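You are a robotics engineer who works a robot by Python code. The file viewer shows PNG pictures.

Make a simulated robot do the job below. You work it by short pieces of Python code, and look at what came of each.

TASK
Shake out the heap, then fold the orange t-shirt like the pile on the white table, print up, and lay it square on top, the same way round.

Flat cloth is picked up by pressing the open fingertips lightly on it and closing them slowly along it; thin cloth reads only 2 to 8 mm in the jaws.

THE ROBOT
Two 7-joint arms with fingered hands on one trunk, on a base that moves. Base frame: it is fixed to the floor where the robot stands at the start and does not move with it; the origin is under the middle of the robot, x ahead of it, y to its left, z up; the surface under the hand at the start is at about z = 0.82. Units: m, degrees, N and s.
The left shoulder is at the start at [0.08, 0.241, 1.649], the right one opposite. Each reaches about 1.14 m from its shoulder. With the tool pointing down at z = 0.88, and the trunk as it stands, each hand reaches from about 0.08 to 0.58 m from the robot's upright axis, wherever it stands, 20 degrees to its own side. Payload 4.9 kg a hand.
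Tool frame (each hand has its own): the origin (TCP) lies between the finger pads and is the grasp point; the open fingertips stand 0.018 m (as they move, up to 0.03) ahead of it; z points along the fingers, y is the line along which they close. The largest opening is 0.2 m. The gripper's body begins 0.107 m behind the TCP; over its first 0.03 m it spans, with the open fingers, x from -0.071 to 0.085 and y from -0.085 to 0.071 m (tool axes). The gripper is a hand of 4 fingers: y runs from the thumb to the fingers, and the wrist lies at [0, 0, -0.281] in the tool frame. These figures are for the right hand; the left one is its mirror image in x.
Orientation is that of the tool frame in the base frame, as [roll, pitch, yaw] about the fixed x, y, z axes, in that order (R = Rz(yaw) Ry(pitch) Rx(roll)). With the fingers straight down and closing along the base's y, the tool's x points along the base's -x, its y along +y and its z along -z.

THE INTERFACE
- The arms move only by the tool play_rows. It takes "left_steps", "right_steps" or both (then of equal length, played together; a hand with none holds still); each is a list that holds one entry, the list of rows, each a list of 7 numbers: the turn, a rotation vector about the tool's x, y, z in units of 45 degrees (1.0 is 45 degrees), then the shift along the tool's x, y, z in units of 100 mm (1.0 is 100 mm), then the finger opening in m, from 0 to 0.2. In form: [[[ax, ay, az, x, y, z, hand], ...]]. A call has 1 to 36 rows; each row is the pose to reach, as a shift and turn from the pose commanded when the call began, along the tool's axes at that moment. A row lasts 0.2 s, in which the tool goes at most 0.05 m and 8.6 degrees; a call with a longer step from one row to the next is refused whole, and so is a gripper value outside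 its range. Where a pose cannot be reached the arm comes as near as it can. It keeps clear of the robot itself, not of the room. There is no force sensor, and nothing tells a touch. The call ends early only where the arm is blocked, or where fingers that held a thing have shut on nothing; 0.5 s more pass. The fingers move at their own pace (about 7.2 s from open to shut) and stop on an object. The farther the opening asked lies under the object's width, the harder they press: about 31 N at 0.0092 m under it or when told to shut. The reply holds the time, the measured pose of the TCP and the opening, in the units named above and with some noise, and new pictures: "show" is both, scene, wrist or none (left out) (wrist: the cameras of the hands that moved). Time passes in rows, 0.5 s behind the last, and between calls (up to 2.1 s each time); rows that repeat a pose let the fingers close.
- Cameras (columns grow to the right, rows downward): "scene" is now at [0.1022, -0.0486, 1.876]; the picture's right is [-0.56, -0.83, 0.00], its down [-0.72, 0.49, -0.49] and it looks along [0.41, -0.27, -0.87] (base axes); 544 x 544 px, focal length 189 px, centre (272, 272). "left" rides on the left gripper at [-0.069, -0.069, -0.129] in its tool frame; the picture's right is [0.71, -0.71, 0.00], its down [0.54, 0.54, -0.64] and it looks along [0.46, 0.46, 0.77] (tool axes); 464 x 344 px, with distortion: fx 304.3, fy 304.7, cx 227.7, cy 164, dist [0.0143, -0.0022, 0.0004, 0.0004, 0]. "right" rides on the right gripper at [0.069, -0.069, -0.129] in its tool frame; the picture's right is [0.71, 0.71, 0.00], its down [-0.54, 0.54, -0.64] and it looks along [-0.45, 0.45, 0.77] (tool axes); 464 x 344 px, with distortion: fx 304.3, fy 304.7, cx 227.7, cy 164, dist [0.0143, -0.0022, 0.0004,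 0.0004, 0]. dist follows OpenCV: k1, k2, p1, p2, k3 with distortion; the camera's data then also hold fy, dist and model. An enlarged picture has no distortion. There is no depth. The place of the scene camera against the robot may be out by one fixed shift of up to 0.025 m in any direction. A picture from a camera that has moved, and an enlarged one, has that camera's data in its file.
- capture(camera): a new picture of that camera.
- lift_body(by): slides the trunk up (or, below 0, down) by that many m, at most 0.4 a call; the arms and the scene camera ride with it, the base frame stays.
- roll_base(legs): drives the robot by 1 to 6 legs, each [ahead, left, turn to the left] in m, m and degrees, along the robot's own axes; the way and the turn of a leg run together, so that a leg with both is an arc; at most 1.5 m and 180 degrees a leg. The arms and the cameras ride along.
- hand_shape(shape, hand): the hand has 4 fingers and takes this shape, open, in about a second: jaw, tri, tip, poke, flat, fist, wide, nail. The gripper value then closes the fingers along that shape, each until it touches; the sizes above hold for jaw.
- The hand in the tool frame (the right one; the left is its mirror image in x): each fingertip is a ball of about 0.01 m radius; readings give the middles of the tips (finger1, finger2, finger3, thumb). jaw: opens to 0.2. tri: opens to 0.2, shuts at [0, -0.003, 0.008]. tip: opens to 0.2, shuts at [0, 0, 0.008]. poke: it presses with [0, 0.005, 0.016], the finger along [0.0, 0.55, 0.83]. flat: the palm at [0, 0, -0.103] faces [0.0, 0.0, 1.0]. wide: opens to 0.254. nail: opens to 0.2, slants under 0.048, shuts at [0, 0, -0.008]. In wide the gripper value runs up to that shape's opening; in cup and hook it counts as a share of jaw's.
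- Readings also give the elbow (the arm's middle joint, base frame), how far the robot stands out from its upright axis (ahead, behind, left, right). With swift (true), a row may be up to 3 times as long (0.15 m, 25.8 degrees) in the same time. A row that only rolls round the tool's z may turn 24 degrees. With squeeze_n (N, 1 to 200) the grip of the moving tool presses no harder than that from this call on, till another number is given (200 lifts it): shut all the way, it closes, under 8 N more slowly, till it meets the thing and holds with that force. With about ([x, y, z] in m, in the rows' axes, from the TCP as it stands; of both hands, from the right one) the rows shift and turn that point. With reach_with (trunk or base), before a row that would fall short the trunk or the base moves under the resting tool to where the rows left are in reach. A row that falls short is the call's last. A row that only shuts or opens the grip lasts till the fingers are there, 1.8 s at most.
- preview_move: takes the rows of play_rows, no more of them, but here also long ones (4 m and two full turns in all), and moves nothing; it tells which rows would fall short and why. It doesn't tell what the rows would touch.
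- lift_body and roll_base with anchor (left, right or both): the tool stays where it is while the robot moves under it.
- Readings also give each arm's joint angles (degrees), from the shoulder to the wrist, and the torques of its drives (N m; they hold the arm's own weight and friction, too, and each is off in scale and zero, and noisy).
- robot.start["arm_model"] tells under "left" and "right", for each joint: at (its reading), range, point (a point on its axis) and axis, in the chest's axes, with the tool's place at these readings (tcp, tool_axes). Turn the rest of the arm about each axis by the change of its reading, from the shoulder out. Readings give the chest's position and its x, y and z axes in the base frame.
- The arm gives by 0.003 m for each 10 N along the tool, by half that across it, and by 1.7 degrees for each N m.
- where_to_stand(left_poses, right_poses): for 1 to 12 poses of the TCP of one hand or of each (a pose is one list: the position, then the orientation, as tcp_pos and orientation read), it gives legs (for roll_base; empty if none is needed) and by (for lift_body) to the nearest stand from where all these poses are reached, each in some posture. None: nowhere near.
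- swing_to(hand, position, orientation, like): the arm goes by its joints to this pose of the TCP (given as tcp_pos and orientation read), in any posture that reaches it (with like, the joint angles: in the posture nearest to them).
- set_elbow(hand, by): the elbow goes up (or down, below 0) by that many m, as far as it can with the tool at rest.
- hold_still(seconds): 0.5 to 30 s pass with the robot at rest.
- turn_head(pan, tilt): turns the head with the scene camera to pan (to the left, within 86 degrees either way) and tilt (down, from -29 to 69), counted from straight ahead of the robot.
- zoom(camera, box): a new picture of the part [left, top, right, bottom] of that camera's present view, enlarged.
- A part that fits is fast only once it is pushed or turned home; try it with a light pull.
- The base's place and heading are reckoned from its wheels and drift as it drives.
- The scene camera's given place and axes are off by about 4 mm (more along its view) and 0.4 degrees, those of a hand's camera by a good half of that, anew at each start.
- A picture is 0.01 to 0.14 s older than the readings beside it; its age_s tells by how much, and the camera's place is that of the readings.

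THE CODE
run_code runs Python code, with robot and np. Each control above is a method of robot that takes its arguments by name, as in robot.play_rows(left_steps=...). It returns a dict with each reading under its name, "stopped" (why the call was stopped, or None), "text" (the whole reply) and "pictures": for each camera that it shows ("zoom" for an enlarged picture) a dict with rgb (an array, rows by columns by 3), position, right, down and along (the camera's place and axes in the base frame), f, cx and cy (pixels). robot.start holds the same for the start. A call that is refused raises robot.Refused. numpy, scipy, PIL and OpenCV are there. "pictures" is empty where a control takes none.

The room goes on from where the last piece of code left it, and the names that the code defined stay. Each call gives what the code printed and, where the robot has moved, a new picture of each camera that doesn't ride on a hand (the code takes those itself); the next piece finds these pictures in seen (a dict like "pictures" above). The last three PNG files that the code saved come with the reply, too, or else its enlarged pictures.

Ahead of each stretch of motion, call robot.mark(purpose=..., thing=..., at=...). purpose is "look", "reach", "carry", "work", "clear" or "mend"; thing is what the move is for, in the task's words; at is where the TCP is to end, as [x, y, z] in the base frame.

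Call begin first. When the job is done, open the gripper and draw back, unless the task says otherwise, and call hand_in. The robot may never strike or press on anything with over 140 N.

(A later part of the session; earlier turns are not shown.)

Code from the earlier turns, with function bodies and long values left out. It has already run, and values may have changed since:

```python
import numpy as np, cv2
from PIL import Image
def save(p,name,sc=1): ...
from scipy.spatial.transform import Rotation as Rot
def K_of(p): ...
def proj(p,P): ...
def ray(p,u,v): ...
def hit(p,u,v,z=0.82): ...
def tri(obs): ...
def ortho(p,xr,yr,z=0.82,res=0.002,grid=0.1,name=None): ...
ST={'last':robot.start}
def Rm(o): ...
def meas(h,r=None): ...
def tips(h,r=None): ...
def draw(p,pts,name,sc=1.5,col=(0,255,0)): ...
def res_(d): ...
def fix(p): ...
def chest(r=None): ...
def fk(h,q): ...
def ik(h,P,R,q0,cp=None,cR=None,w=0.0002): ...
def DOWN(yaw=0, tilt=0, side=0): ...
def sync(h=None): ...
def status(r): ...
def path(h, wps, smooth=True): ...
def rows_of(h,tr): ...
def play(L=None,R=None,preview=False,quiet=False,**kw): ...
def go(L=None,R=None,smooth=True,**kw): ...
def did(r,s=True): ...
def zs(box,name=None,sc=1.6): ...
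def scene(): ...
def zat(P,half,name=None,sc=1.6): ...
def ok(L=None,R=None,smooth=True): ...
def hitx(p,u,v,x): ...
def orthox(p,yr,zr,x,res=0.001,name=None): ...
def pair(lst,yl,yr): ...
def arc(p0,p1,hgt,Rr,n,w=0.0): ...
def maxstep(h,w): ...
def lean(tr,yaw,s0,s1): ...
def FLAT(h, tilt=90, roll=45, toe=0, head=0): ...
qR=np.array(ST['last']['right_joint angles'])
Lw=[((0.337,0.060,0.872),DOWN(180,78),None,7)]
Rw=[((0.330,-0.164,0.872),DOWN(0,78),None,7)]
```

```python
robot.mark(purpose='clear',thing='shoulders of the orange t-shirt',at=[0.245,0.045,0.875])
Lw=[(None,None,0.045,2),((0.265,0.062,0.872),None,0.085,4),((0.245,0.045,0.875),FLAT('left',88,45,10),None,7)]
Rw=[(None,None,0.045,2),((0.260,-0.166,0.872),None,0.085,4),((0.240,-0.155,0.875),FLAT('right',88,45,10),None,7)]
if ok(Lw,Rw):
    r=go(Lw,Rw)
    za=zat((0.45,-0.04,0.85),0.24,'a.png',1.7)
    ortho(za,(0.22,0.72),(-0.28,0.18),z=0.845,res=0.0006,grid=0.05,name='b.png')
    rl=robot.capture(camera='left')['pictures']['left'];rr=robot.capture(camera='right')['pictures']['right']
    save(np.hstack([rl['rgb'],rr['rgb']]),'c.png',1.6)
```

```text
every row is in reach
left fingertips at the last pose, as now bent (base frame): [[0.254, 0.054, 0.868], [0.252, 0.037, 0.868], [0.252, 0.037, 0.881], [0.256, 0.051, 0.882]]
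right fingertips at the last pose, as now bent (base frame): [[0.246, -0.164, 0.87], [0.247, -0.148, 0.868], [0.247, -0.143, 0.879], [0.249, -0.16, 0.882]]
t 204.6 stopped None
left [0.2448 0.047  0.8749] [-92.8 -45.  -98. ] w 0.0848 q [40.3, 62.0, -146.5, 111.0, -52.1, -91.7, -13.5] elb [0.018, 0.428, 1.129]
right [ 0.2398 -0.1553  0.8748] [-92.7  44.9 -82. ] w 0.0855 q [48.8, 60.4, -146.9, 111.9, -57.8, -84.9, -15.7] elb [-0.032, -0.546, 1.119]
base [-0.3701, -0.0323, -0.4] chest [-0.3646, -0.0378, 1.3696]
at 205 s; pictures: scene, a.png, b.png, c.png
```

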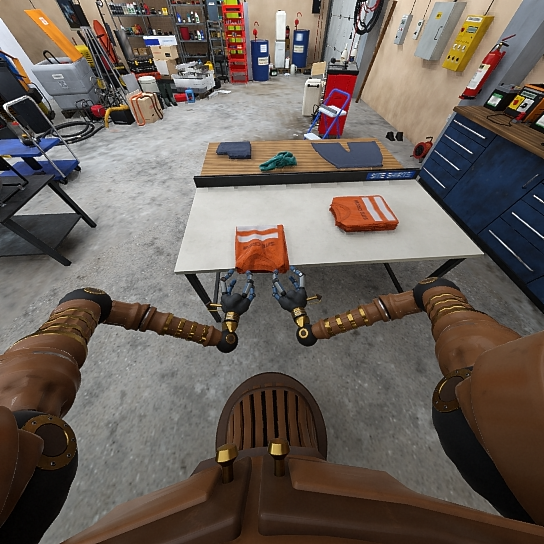

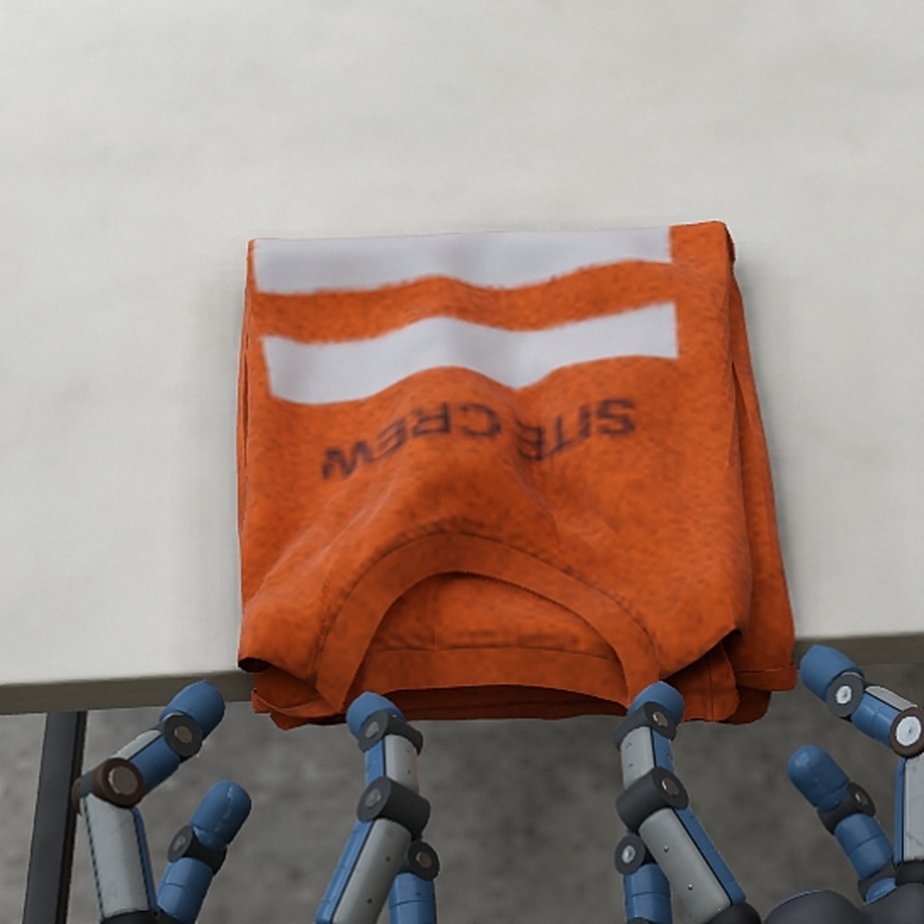

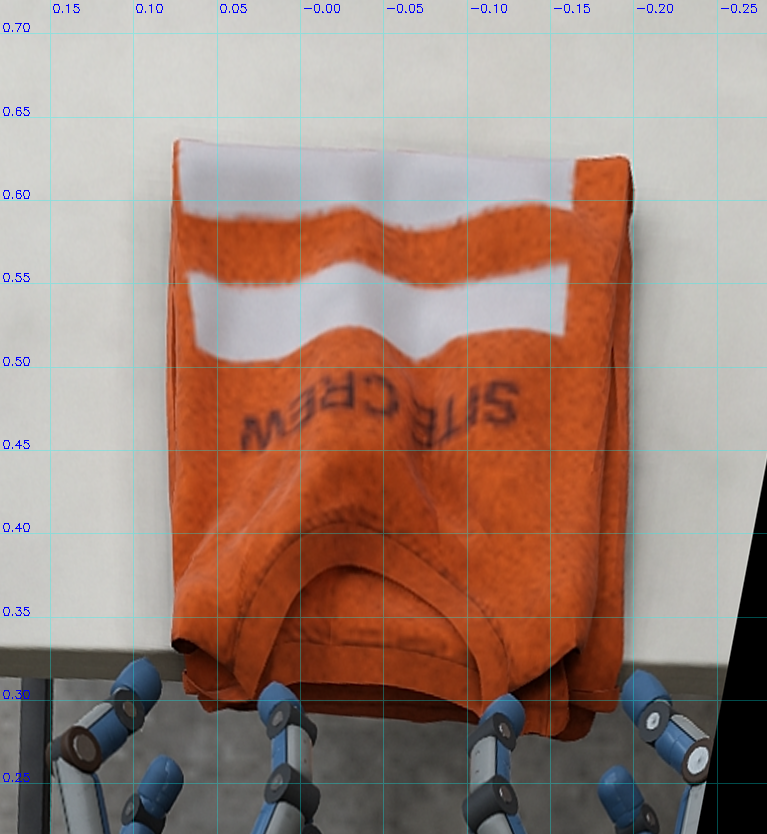

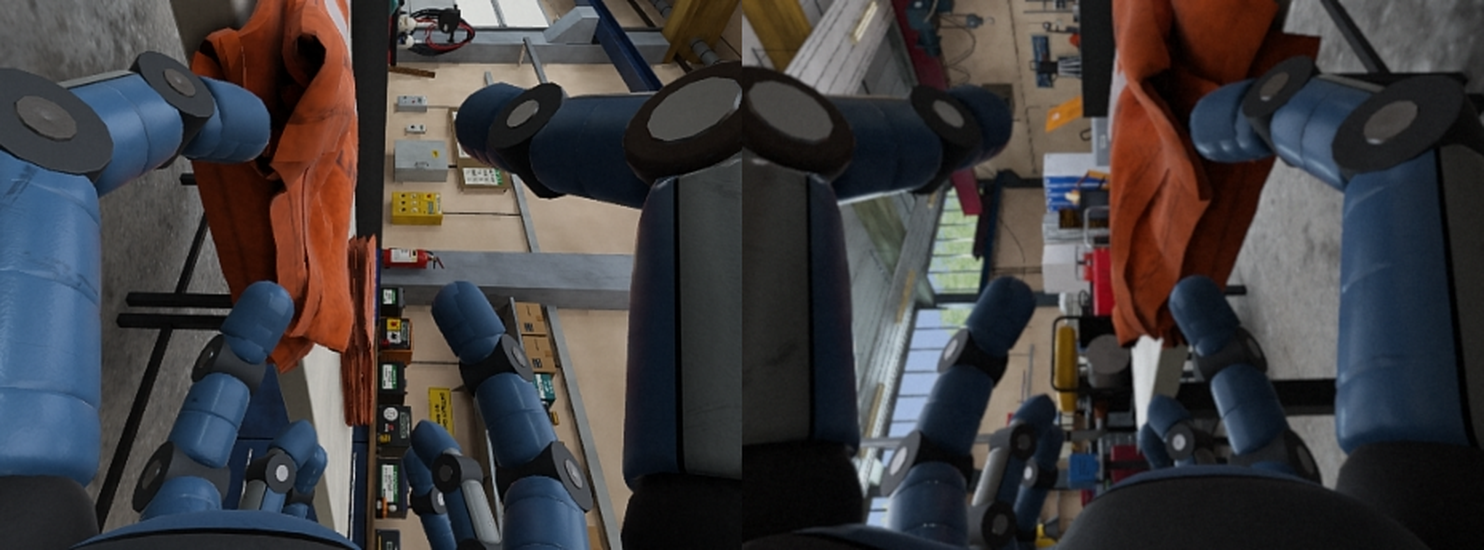

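```python
zl=robot.zoom(camera='left',box=[60,0,300,250])['pictures']['zoom']
zr=robot.zoom(camera='right',box=[170,0,410,250])['pictures']['zoom']
def rotsave(p,name,k,sc=2.2):
    im=np.array(Image.fromarray(p['rgb']).resize((int(p['rgb'].shape[1]*sc),int(p['rgb'].shape[0]*sc)),Image.LANCZOS))
    im=np.ascontiguousarray(np.rot90(im,k));Image.fromarray(im).save(name);return im.shape
def front(p,yr,zr_,x,res,name):
    ys=np.arange(yr[1],yr[0],-res);zz=np.arange(zr_[1],zr_[0],-res)
    Z,Y=np.meshgrid(zz,ys,indexing='ij');uv,d=proj(p,np.stack([np.full_like(Z,x),Y,Z],-1));uv[d<=0]=-10
    im=cv2.remap(p['rgb'],uv[...,0].astype(np.float32),uv[...,1].astype(np.float32),cv2.INTER_CUBIC)
    im=np.clip(255*(im/255.)**0.7,0,255).astype(np.uint8);ov=im.copy()
    for y in np.arange(np.ceil(yr[0]*50)/50,yr[1],0.02):
        c=int((yr[1]-y)/res);cv2.line(ov,(c,0),(c,im.shape[0]),(0,255,255),1)
        for i in (im,ov): cv2.putText(i,'%.2f'%y,(c+2,12),0,0.4,(0,0,255),1)
    for z in np.arange(np.ceil(zr_[0]*50)/50,zr_[1],0.02):
        c=int((zr_[1]-z)/res);cv2.line(ov,(0,c),(im.shape[1],c),(0,255,255),1)
        for i in (im,ov): cv2.putText(i,'%.2f'%z,(2,c-2),0,0.4,(0,0,255),1)
    im=cv2.addWeighted(im,0.75,ov,0.25,0)
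    if name: Image.fromarray(im).save(name)
    return im
a=front(zl,(-0.26,0.12),(0.75,0.90),0.32,0.0003,None);b=front(zr,(-0.26,0.12),(0.75,0.90),0.32,0.0003,None)
save(np.vstack([a,b]),'a.png')
zh_=zat((0.33,-0.055,0.83),0.17,'b.png',1.9)
print('edge',hit(za,100/1.7,680/1.7,0.821),hit(za,860/1.7,636/1.7,0.821))
```

```text
edge [0.34852612 0.14921657 0.821     ] [ 0.33939344 -0.23061771  0.821     ]
at 205 s; pictures: a.png, b.png
```

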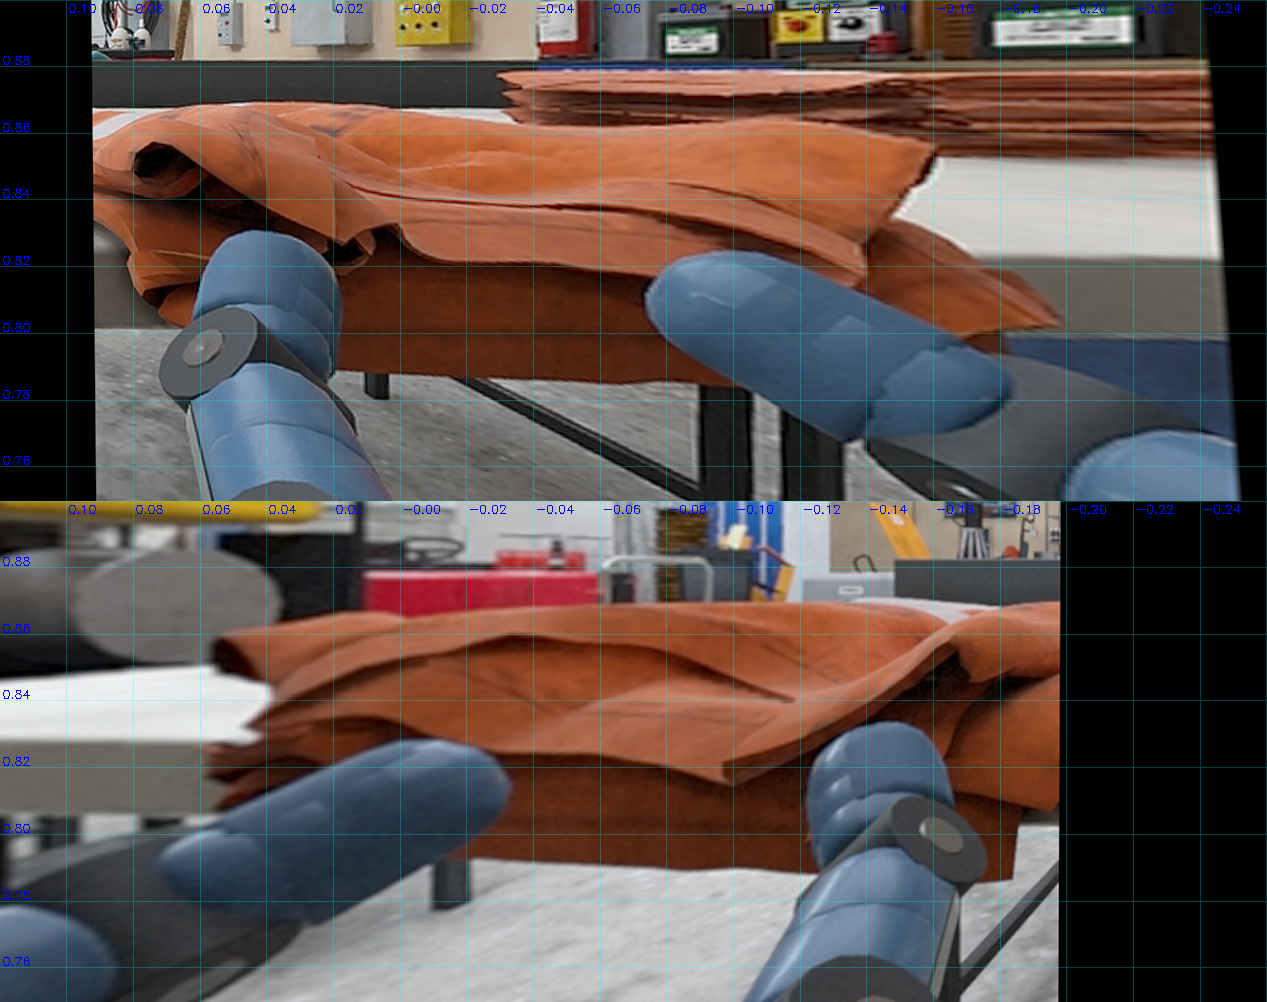

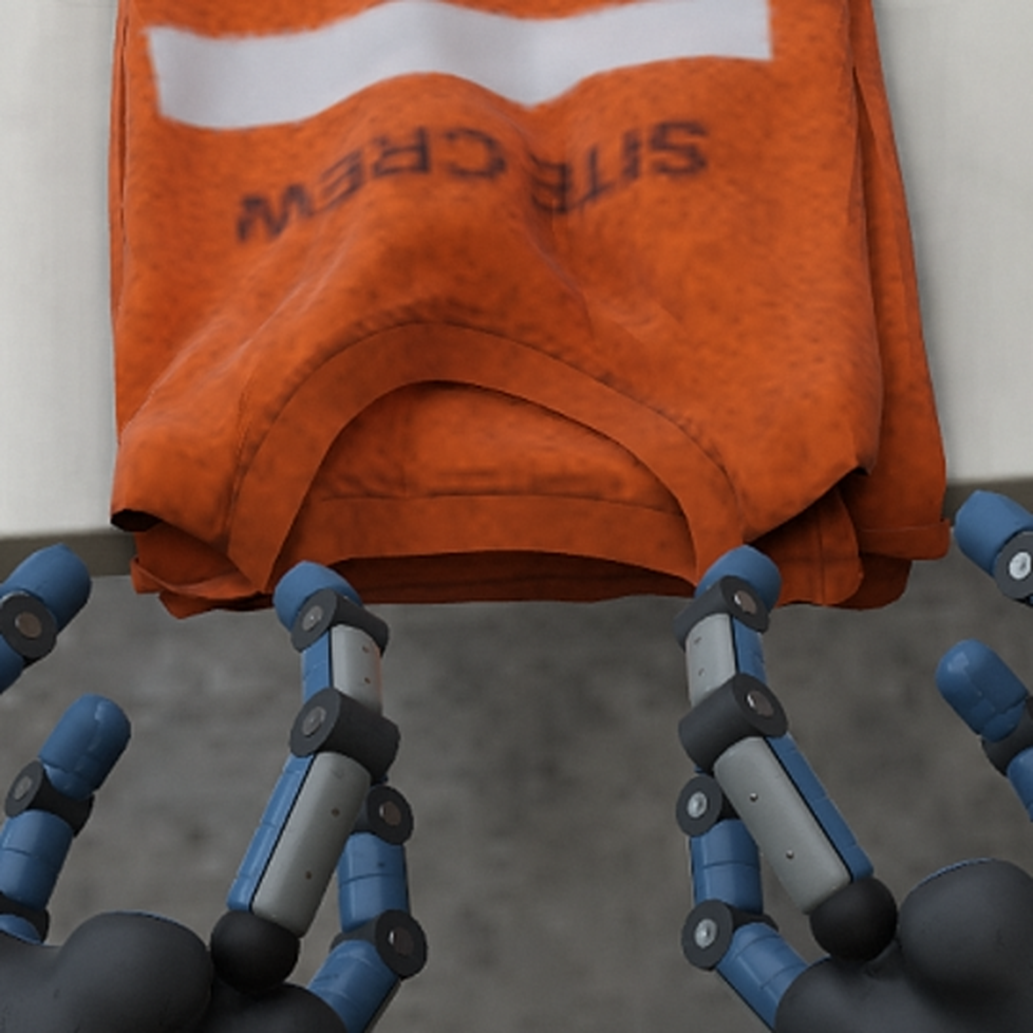

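```python
robot.mark(purpose='work',thing='draw the top half of the orange t-shirt out to the length of the pile',at=[0.37,0.05,0.858])
def both(lst,yl,yr,roll=45,toe=10,dxr=-0.005):
    return [((x,yl,z),FLAT('left',t,roll,toe),w,n) for x,z,t,w,n in lst],[((x+dxr,yr,z),FLAT('right',t,roll,toe),w,n) for x,z,t,w,n in lst]
Lw,Rw=both([(0.33,0.93,58,0.03,6),(0.41,0.895,35,None,5),(0.41,0.859,35,None,4),(0.388,0.859,35,None,4)],0.048,-0.143)
if ok(Lw,Rw):
    r=go(Lw,Rw)
    za=zat((0.45,-0.04,0.85),0.24,'a.png',1.7)
    ortho(za,(0.22,0.72),(-0.28,0.18),z=0.845,res=0.0006,grid=0.05,name='b.png')
    rl=robot.capture(camera='left')['pictures']['left'];rr=robot.capture(camera='right')['pictures']['right']
    save(np.hstack([rl['rgb'],rr['rgb']]),'c.png',1.5)
```

```text
every row is in reach
left fingertips at the last pose, as now bent (base frame): [[0.369, 0.09, 0.831], [0.356, 0.017, 0.831], [0.415, 0.007, 0.874], [0.428, 0.079, 0.874]]
right fingertips at the last pose, as now bent (base frame): [[0.364, -0.183, 0.832], [0.351, -0.111, 0.832], [0.411, -0.1, 0.874], [0.423, -0.173, 0.874]]
t 208.9 stopped None
left [0.3882 0.0492 0.8594] [-153.7  -24.   -60.6] w 0.0293 q [31.7, 86.8, -124.5, 104.0, 33.9, -51.5, -41.5] elb [0.111, 0.404, 1.322]
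right [ 0.3831 -0.1431  0.8594] [-153.4   24.2 -119.4] w 0.0296 q [34.5, 84.2, -122.3, 104.9, 32.7, -52.7, -45.5] elb [0.091, -0.504, 1.303]
base [-0.3701, -0.0323, -0.4] chest [-0.3628, -0.0374, 1.3696]
at 210 s; pictures: scene, a.png, b.png, c.png
```

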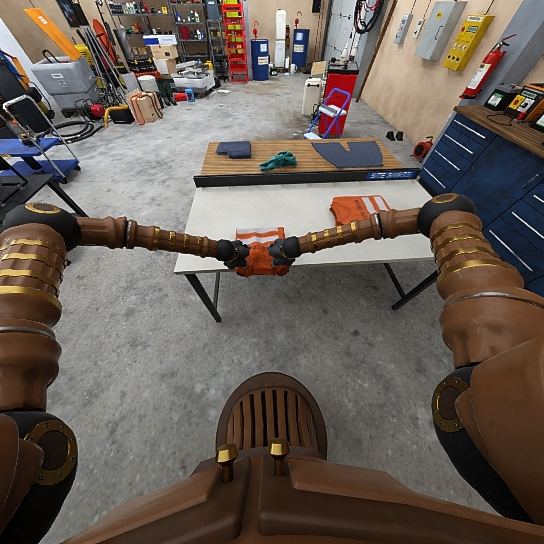

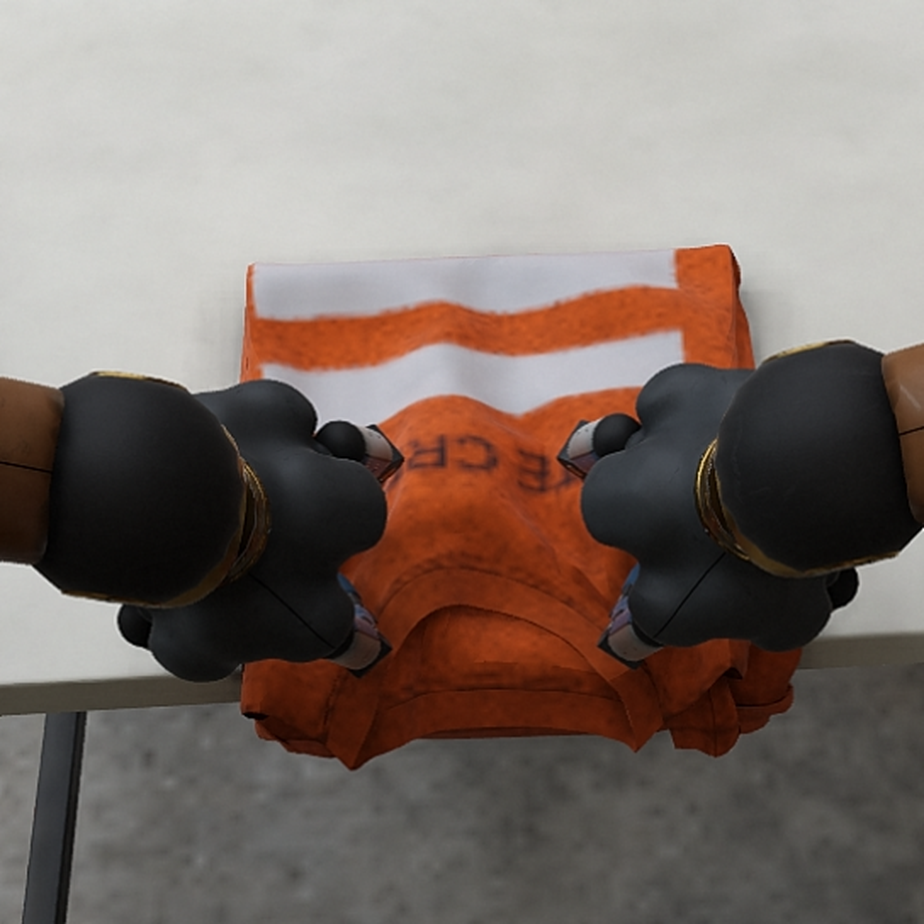

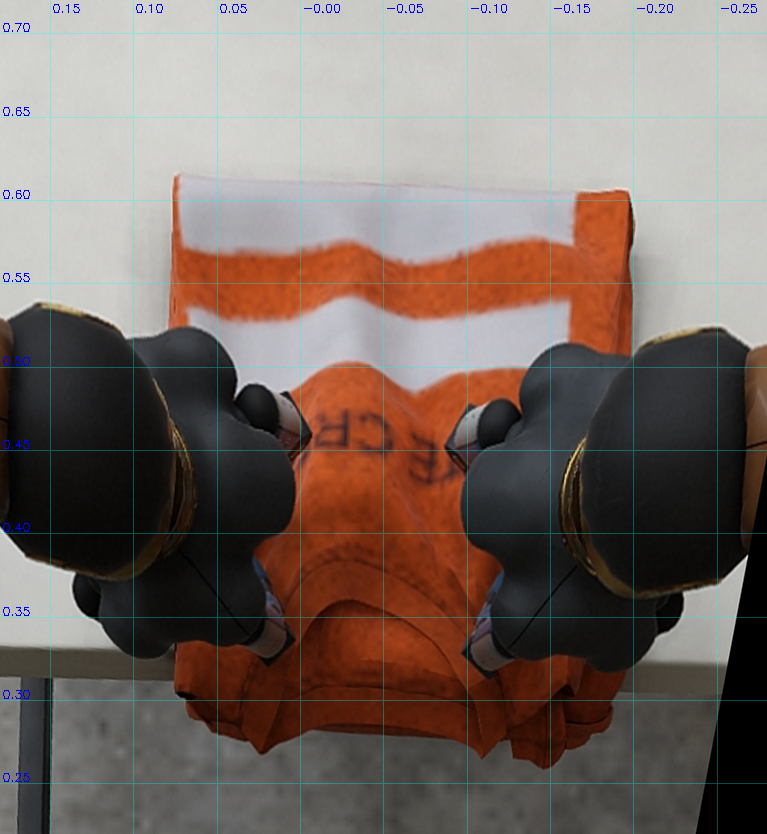

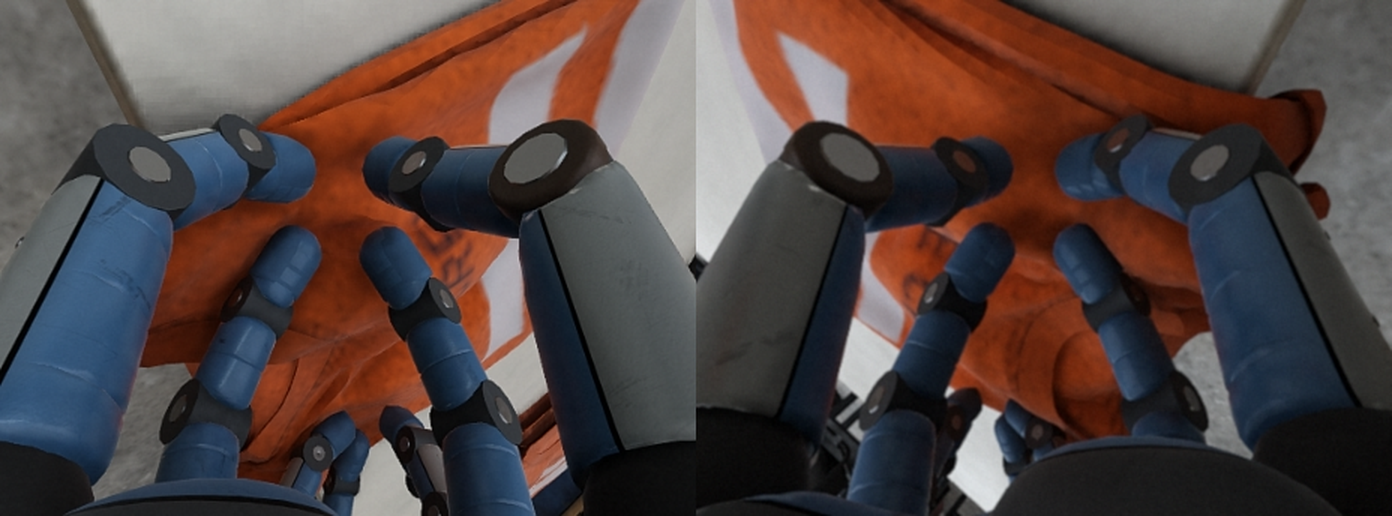

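```python
robot.mark(purpose='reach',thing='shoulders of the orange t-shirt',at=[0.245,0.05,0.845])
Lw,Rw=both([(0.385,0.90,37,0.05,3),(0.31,0.94,62,None,5),(0.245,0.945,88,None,5)],0.05,-0.145)
if ok(Lw,Rw):
    r=go(Lw,Rw)
    r=did(robot.lift_body(by=-0.10))
    zl=robot.zoom(camera='left',box=[90,0,370,280])['pictures']['zoom']
    zr=robot.zoom(camera='right',box=[100,0,380,280])['pictures']['zoom']
    a=front(zl,(-0.24,0.12),(0.74,0.89),0.315,0.0003,None);b=front(zr,(-0.24,0.12),(0.74,0.89),0.315,0.0003,None)
    save(np.vstack([a,b]),'a.png')
    zh_=zat((0.33,-0.055,0.82),0.17,'b.png',1.9)
    rl=robot.capture(camera='left')['pictures']['left'];rr=robot.capture(camera='right')['pictures']['right']
    save(np.hstack([np.rot90(rl['rgb'],1),np.rot90(rr['rgb'],-1)]),'c.png',1.8)
```

```text
every row is in reach
left fingertips at the last pose, as now bent (base frame): [[0.256, 0.067, 0.927], [0.25, 0.033, 0.928], [0.25, 0.032, 0.962], [0.257, 0.067, 0.962]]
right fingertips at the last pose, as now bent (base frame): [[0.25, -0.161, 0.927], [0.244, -0.126, 0.927], [0.245, -0.126, 0.962], [0.251, -0.16, 0.962]]
t 213.5 stopped None
left [0.244  0.0513 0.9448] [-92.8 -44.7 -97.9] w 0.0491 q [43.1, 66.7, -143.7, 121.1, -49.9, -92.3, -19.7] elb [0.022, 0.454, 1.163]
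right [ 0.2399 -0.1451  0.9455] [-92.9  45.1 -81.8] w 0.0502 q [49.0, 65.0, -143.4, 121.8, -53.6, -86.3, -21.6] elb [-0.019, -0.561, 1.151]
base [-0.3701, -0.0323, -0.4] chest [-0.3647, -0.0374, 1.37]
t 215.2 stopped None
left [0.2439 0.0515 0.8462] [-92.8 -44.7 -97.9] w 0.0491 q [43.2, 66.8, -143.6, 121.3, -49.8, -92.2, -19.8] elb [0.022, 0.455, 1.064]
right [ 0.2397 -0.1452  0.8459] [-92.8  45.1 -81.8] w 0.0502 q [48.8, 65.2, -143.5, 121.8, -53.4, -86.6, -21.5] elb [-0.018, -0.56, 1.052]
base [-0.3701, -0.0323, -0.4] chest [-0.3653, -0.0374, 1.2701]
at 215 s; pictures: scene, a.png, b.png, c.png
```

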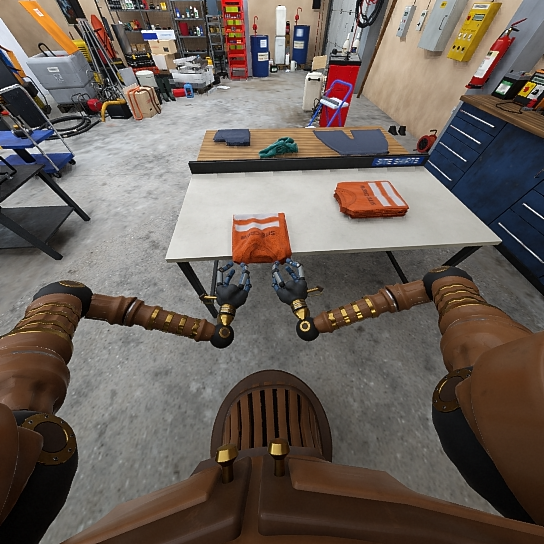

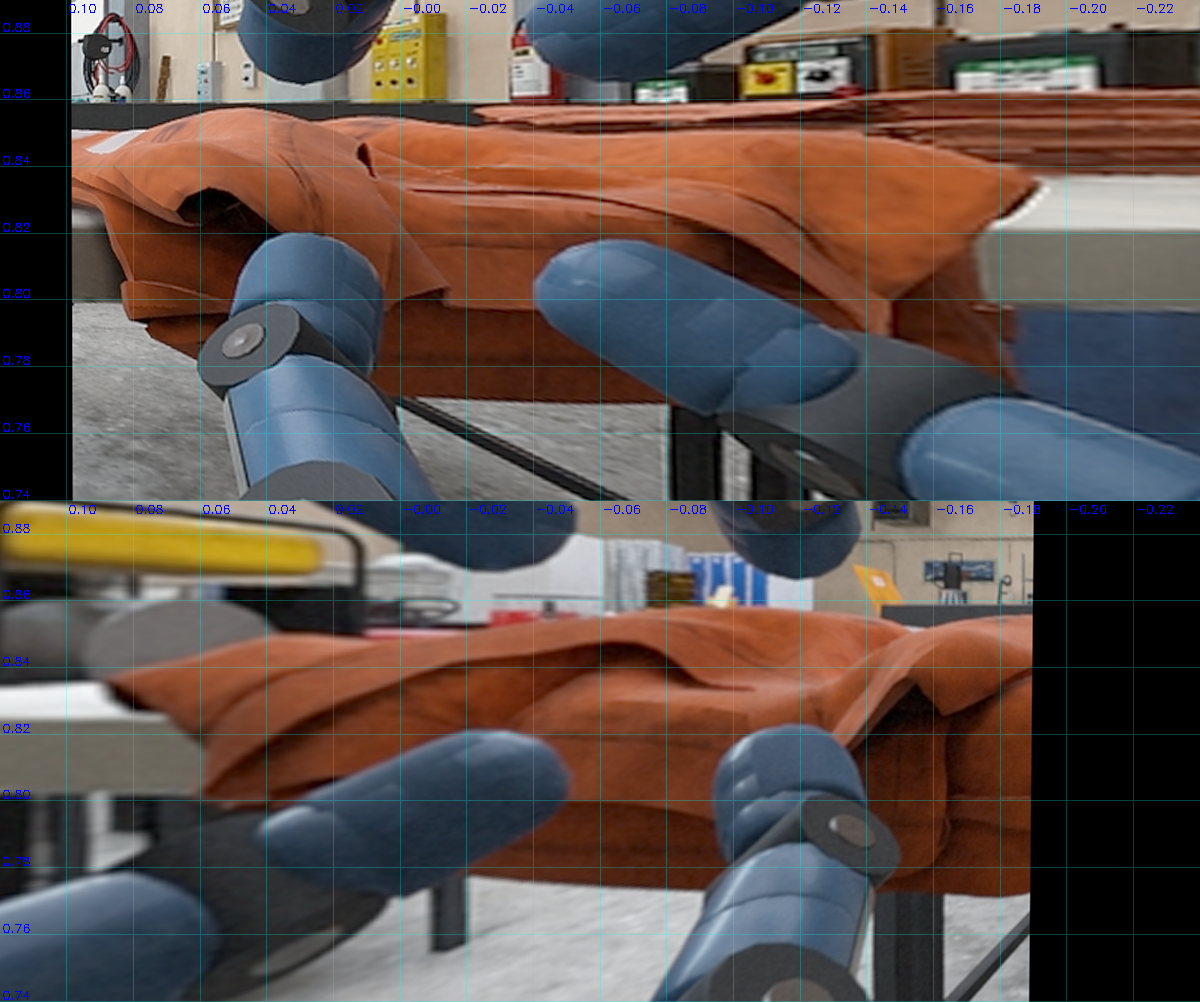

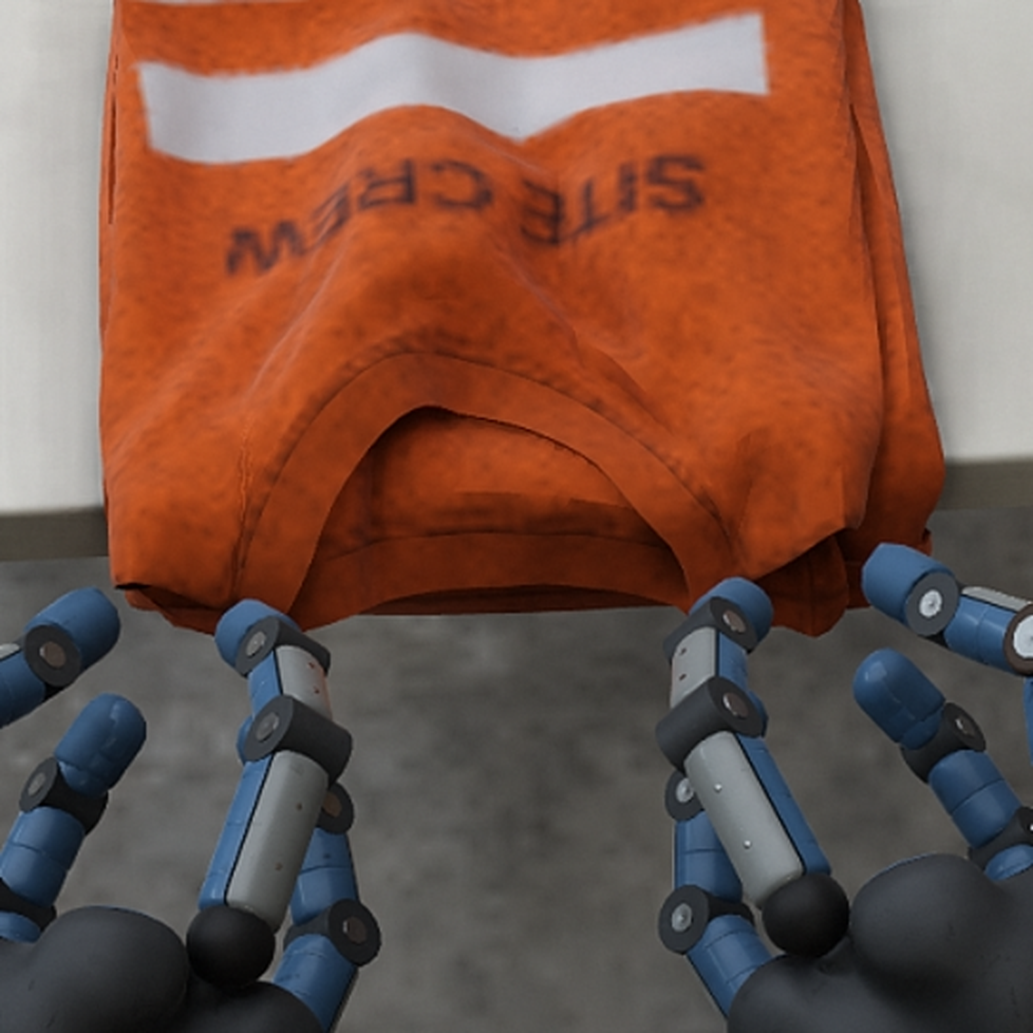

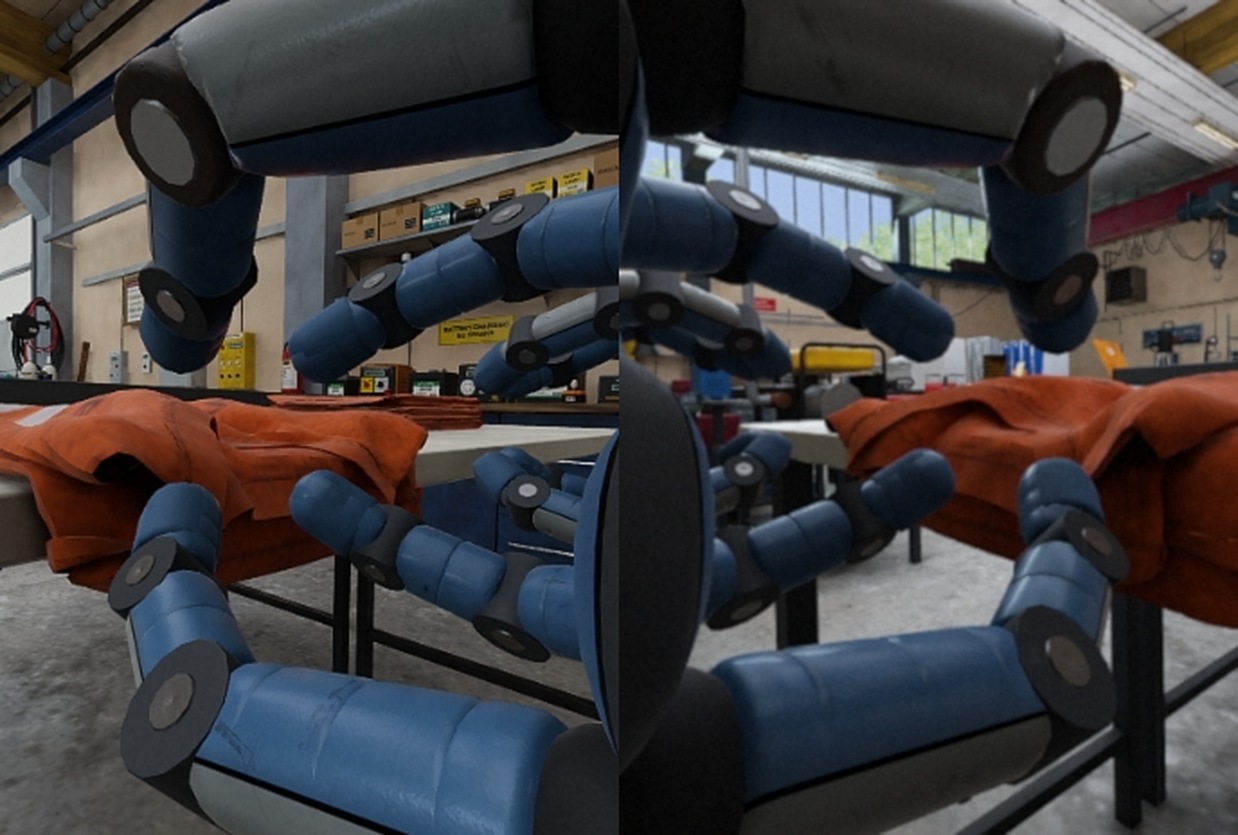

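```python
def fp(p,y,z,x=0.315):
    uv,_=proj(p,np.array([x,y,z]));return (p,uv[0],uv[1])
def A(c,r_): return fp(zl,0.12-c*0.0003,0.89-r_*0.0003)
def B(c,r_): return fp(zr,0.12-c*0.0003,0.89-(r_-501)*0.0003)
def S(u,v): return (zh_,u/1.9,v/1.9)
for k,o in {'L shoulder corner':[A(178,212),B(108,682),S(113,585)],'R shoulder corner':[A(1038,178),B(935,715),S(858,527)],'L collar tip':[A(447,290),B(205,798)],'R collar tip':[A(890,332),S(697,615)],
 'L hem corner':[A(125,318),S(130,606)],'R flap tip':[B(945,840),S(843,612)]}.items():
    X,e=tri(o);print(k,np.round(X,3),np.round(max(e),4))
zl2=robot.zoom(camera='left',box=[140,0,260,150])['pictures']['zoom'];zr2=robot.zoom(camera='right',box=[200,0,320,150])['pictures']['zoom']
g=lambda im:np.clip(255*(im/255.)**0.65,0,255).astype(np.uint8)
save(g(np.ascontiguousarray(np.rot90(zl2['rgb'],1))),'a.png',2);save(g(np.ascontiguousarray(np.rot90(zr2['rgb'],-1))),'b.png',2)
```

```text
L shoulder corner [0.306 0.072 0.832] 0.0047
R shoulder corner [ 0.303 -0.167  0.833] 0.0054
L collar tip [0.289 0.012 0.809] 0.001
R collar tip [ 0.298 -0.115  0.798] 0.0021
L hem corner [0.329 0.075 0.79 ] 0.0005
R flap tip [ 0.306 -0.166  0.789] 0.0026
at 215 s; pictures: a.png, b.png
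```

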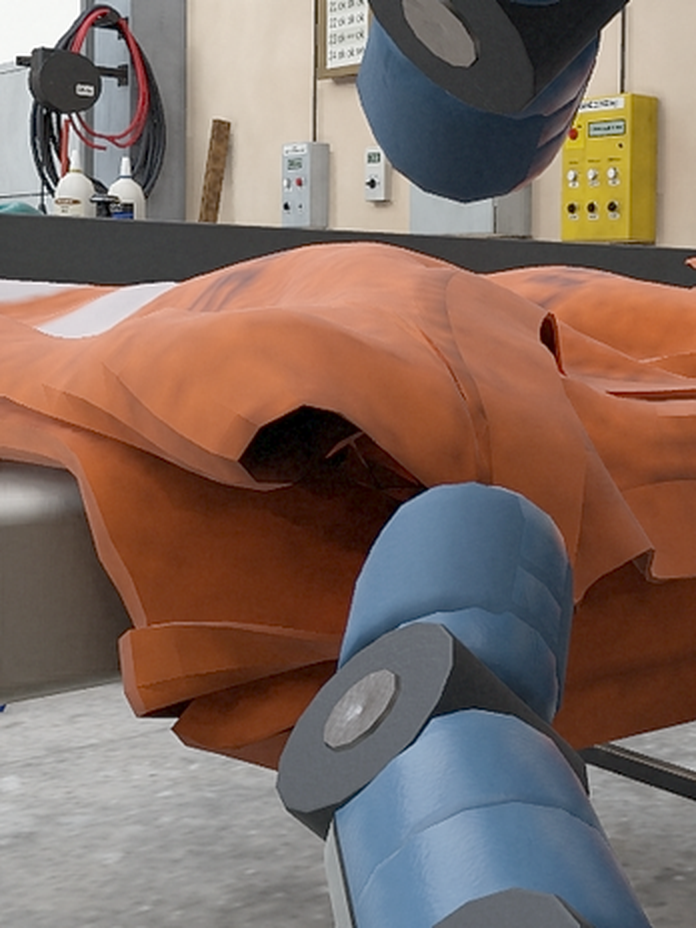

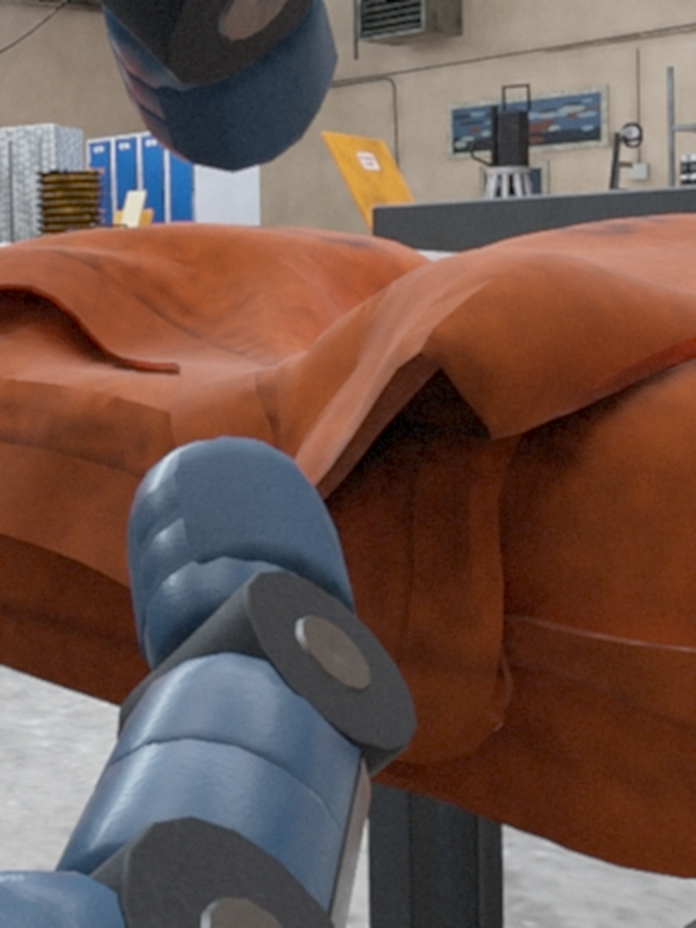

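```python
robot.mark(purpose='reach',thing='shoulders of the orange t-shirt',at=[0.305,0.05,0.83])
FL=FLAT('left',88,45,10);FR=FLAT('right',88,45,10)
Lw=[((0.262,0.052,0.826),FL,0.075,4),((0.304,0.049,0.825),None,None,4)]
Rw=[((0.260,-0.148,0.819),FR,0.075,4),((0.302,-0.144,0.818),None,None,4)]
if ok(Lw,Rw):
    r=go(Lw,Rw)
    rl=robot.capture(camera='left')['pictures']['left'];rr=robot.capture(camera='right')['pictures']['right']
    save(g(np.hstack([np.rot90(rl['rgb'],1),np.rot90(rr['rgb'],-1)])),'a.png',2)
    zh_=zat((0.33,-0.055,0.82),0.17,'b.png',1.7)
```

```text
every row is in reach
left fingertips at the last pose, as now bent (base frame): [[0.317, 0.071, 0.799], [0.307, 0.022, 0.799], [0.309, 0.023, 0.848], [0.319, 0.071, 0.848]]
right fingertips at the last pose, as now bent (base frame): [[0.313, -0.167, 0.792], [0.305, -0.118, 0.792], [0.307, -0.118, 0.842], [0.315, -0.166, 0.842]]
t 217.3 stopped None
left [0.3044 0.0484 0.8236] [-92.7 -45.3 -98.4] w 0.0747 q [41.4, 66.8, -139.7, 112.7, -47.6, -85.2, -15.1] elb [0.031, 0.444, 1.065]
right [ 0.3025 -0.1434  0.8173] [-92.8  44.8 -82.1] w 0.075 q [46.0, 64.3, -138.9, 112.2, -51.1, -80.5, -17.4] elb [-0.004, -0.543, 1.048]
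base [-0.3701, -0.0323, -0.4] chest [-0.3644, -0.0374, 1.27]
at 218 s; pictures: scene, a.png, b.png
```

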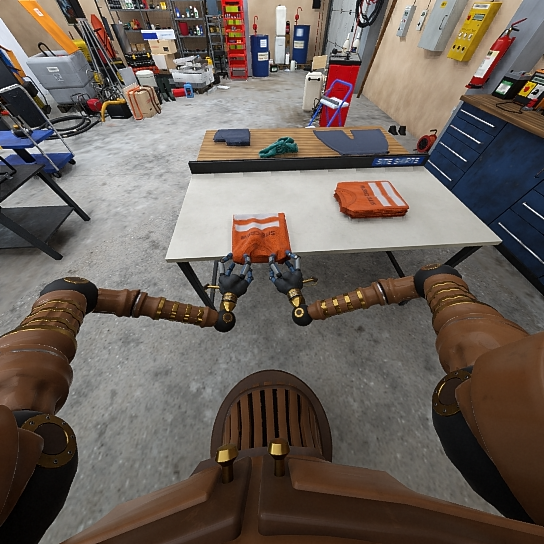

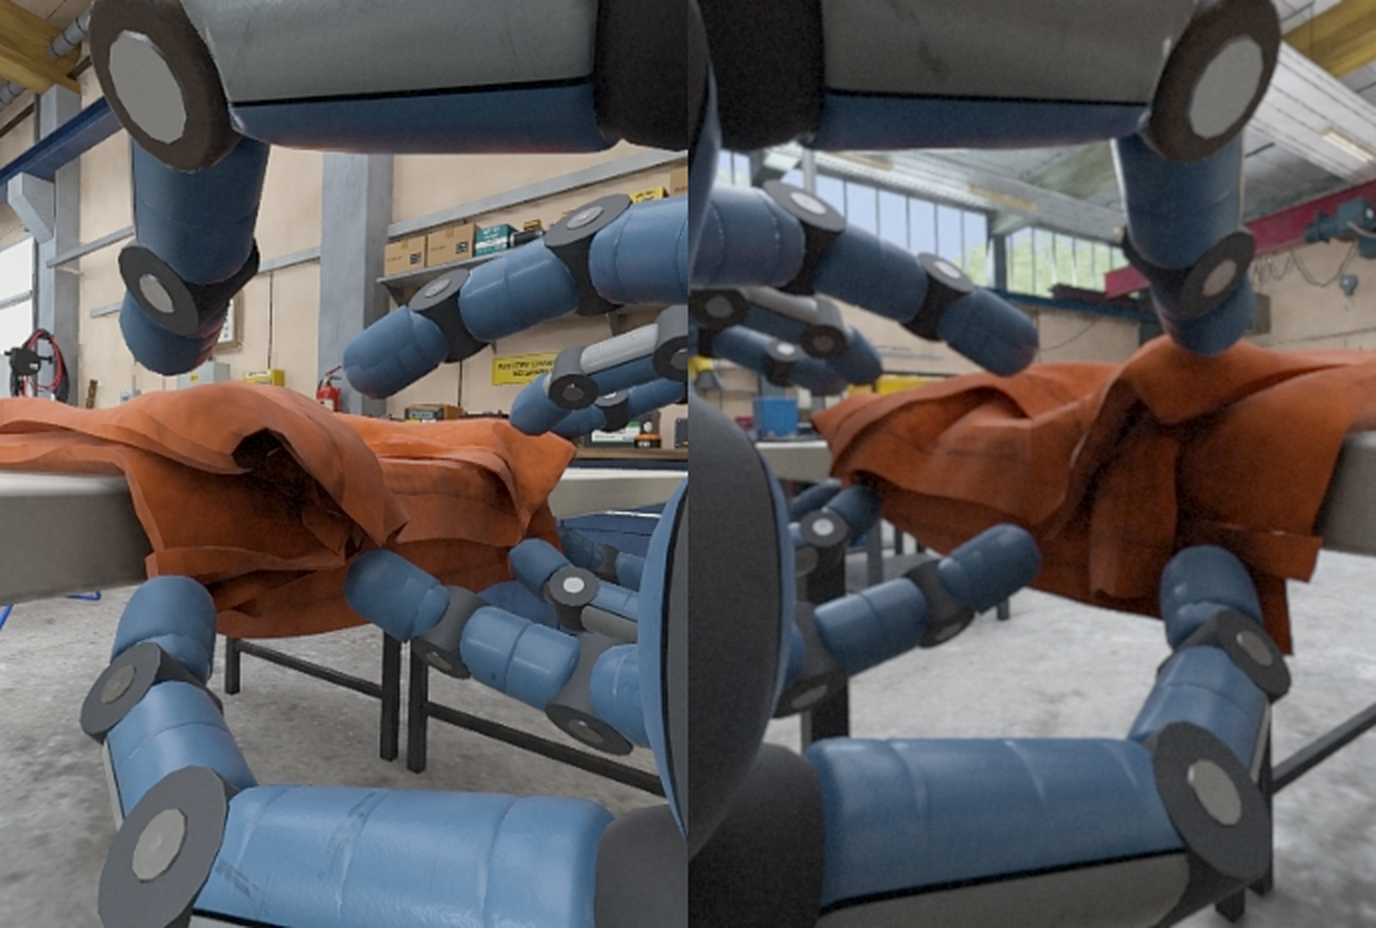

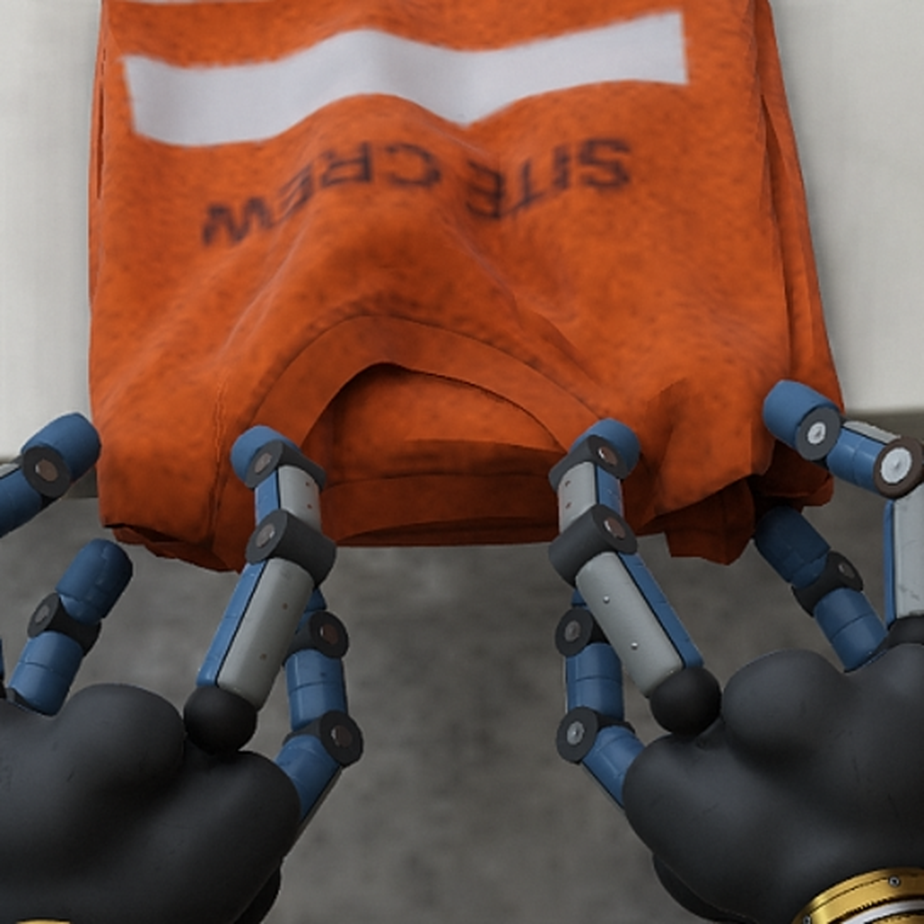

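```python
robot.mark(purpose='reach',thing='shoulders of the orange t-shirt',at=[0.31,0.047,0.875])
Lw=[((0.304,0.047,0.852),None,0.065,3),((0.312,0.047,0.876),None,0.04,4)]
Rw=[((0.302,-0.143,0.85),None,0.065,3),((0.310,-0.142,0.876),None,0.04,4)]
if ok(Lw,Rw):
    r=go(Lw,Rw)
    rl=robot.capture(camera='left')['pictures']['left'];rr=robot.capture(camera='right')['pictures']['right']
    save(g(np.hstack([np.rot90(rl['rgb'],1),np.rot90(rr['rgb'],-1)])),'a.png',2)
    zh_=zat((0.33,-0.055,0.82),0.17,'b.png',1.7)
```

```text
every row is in reach
left fingertips at the last pose, as now bent (base frame): [[0.325, 0.078, 0.841], [0.313, 0.012, 0.841], [0.316, 0.012, 0.908], [0.327, 0.078, 0.908]]
right fingertips at the last pose, as now bent (base frame): [[0.323, -0.173, 0.842], [0.311, -0.108, 0.842], [0.313, -0.107, 0.908], [0.325, -0.173, 0.908]]
t 219.8 stopped None
left [0.3126 0.0462 0.8748] [-92.8 -45.3 -98.3] w 0.0402 q [42.1, 70.8, -136.4, 118.5, -43.8, -85.3, -18.4] elb [0.04, 0.455, 1.095]
right [ 0.3102 -0.1421  0.8755] [-92.9  44.8 -82.1] w 0.0386 q [46.7, 68.6, -135.4, 119.0, -46.5, -80.8, -21.4] elb [0.005, -0.557, 1.08]
base [-0.3701, -0.0323, -0.4] chest [-0.3645, -0.0373, 1.2704]
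at 221 s; pictures: scene, a.png, b.png
```

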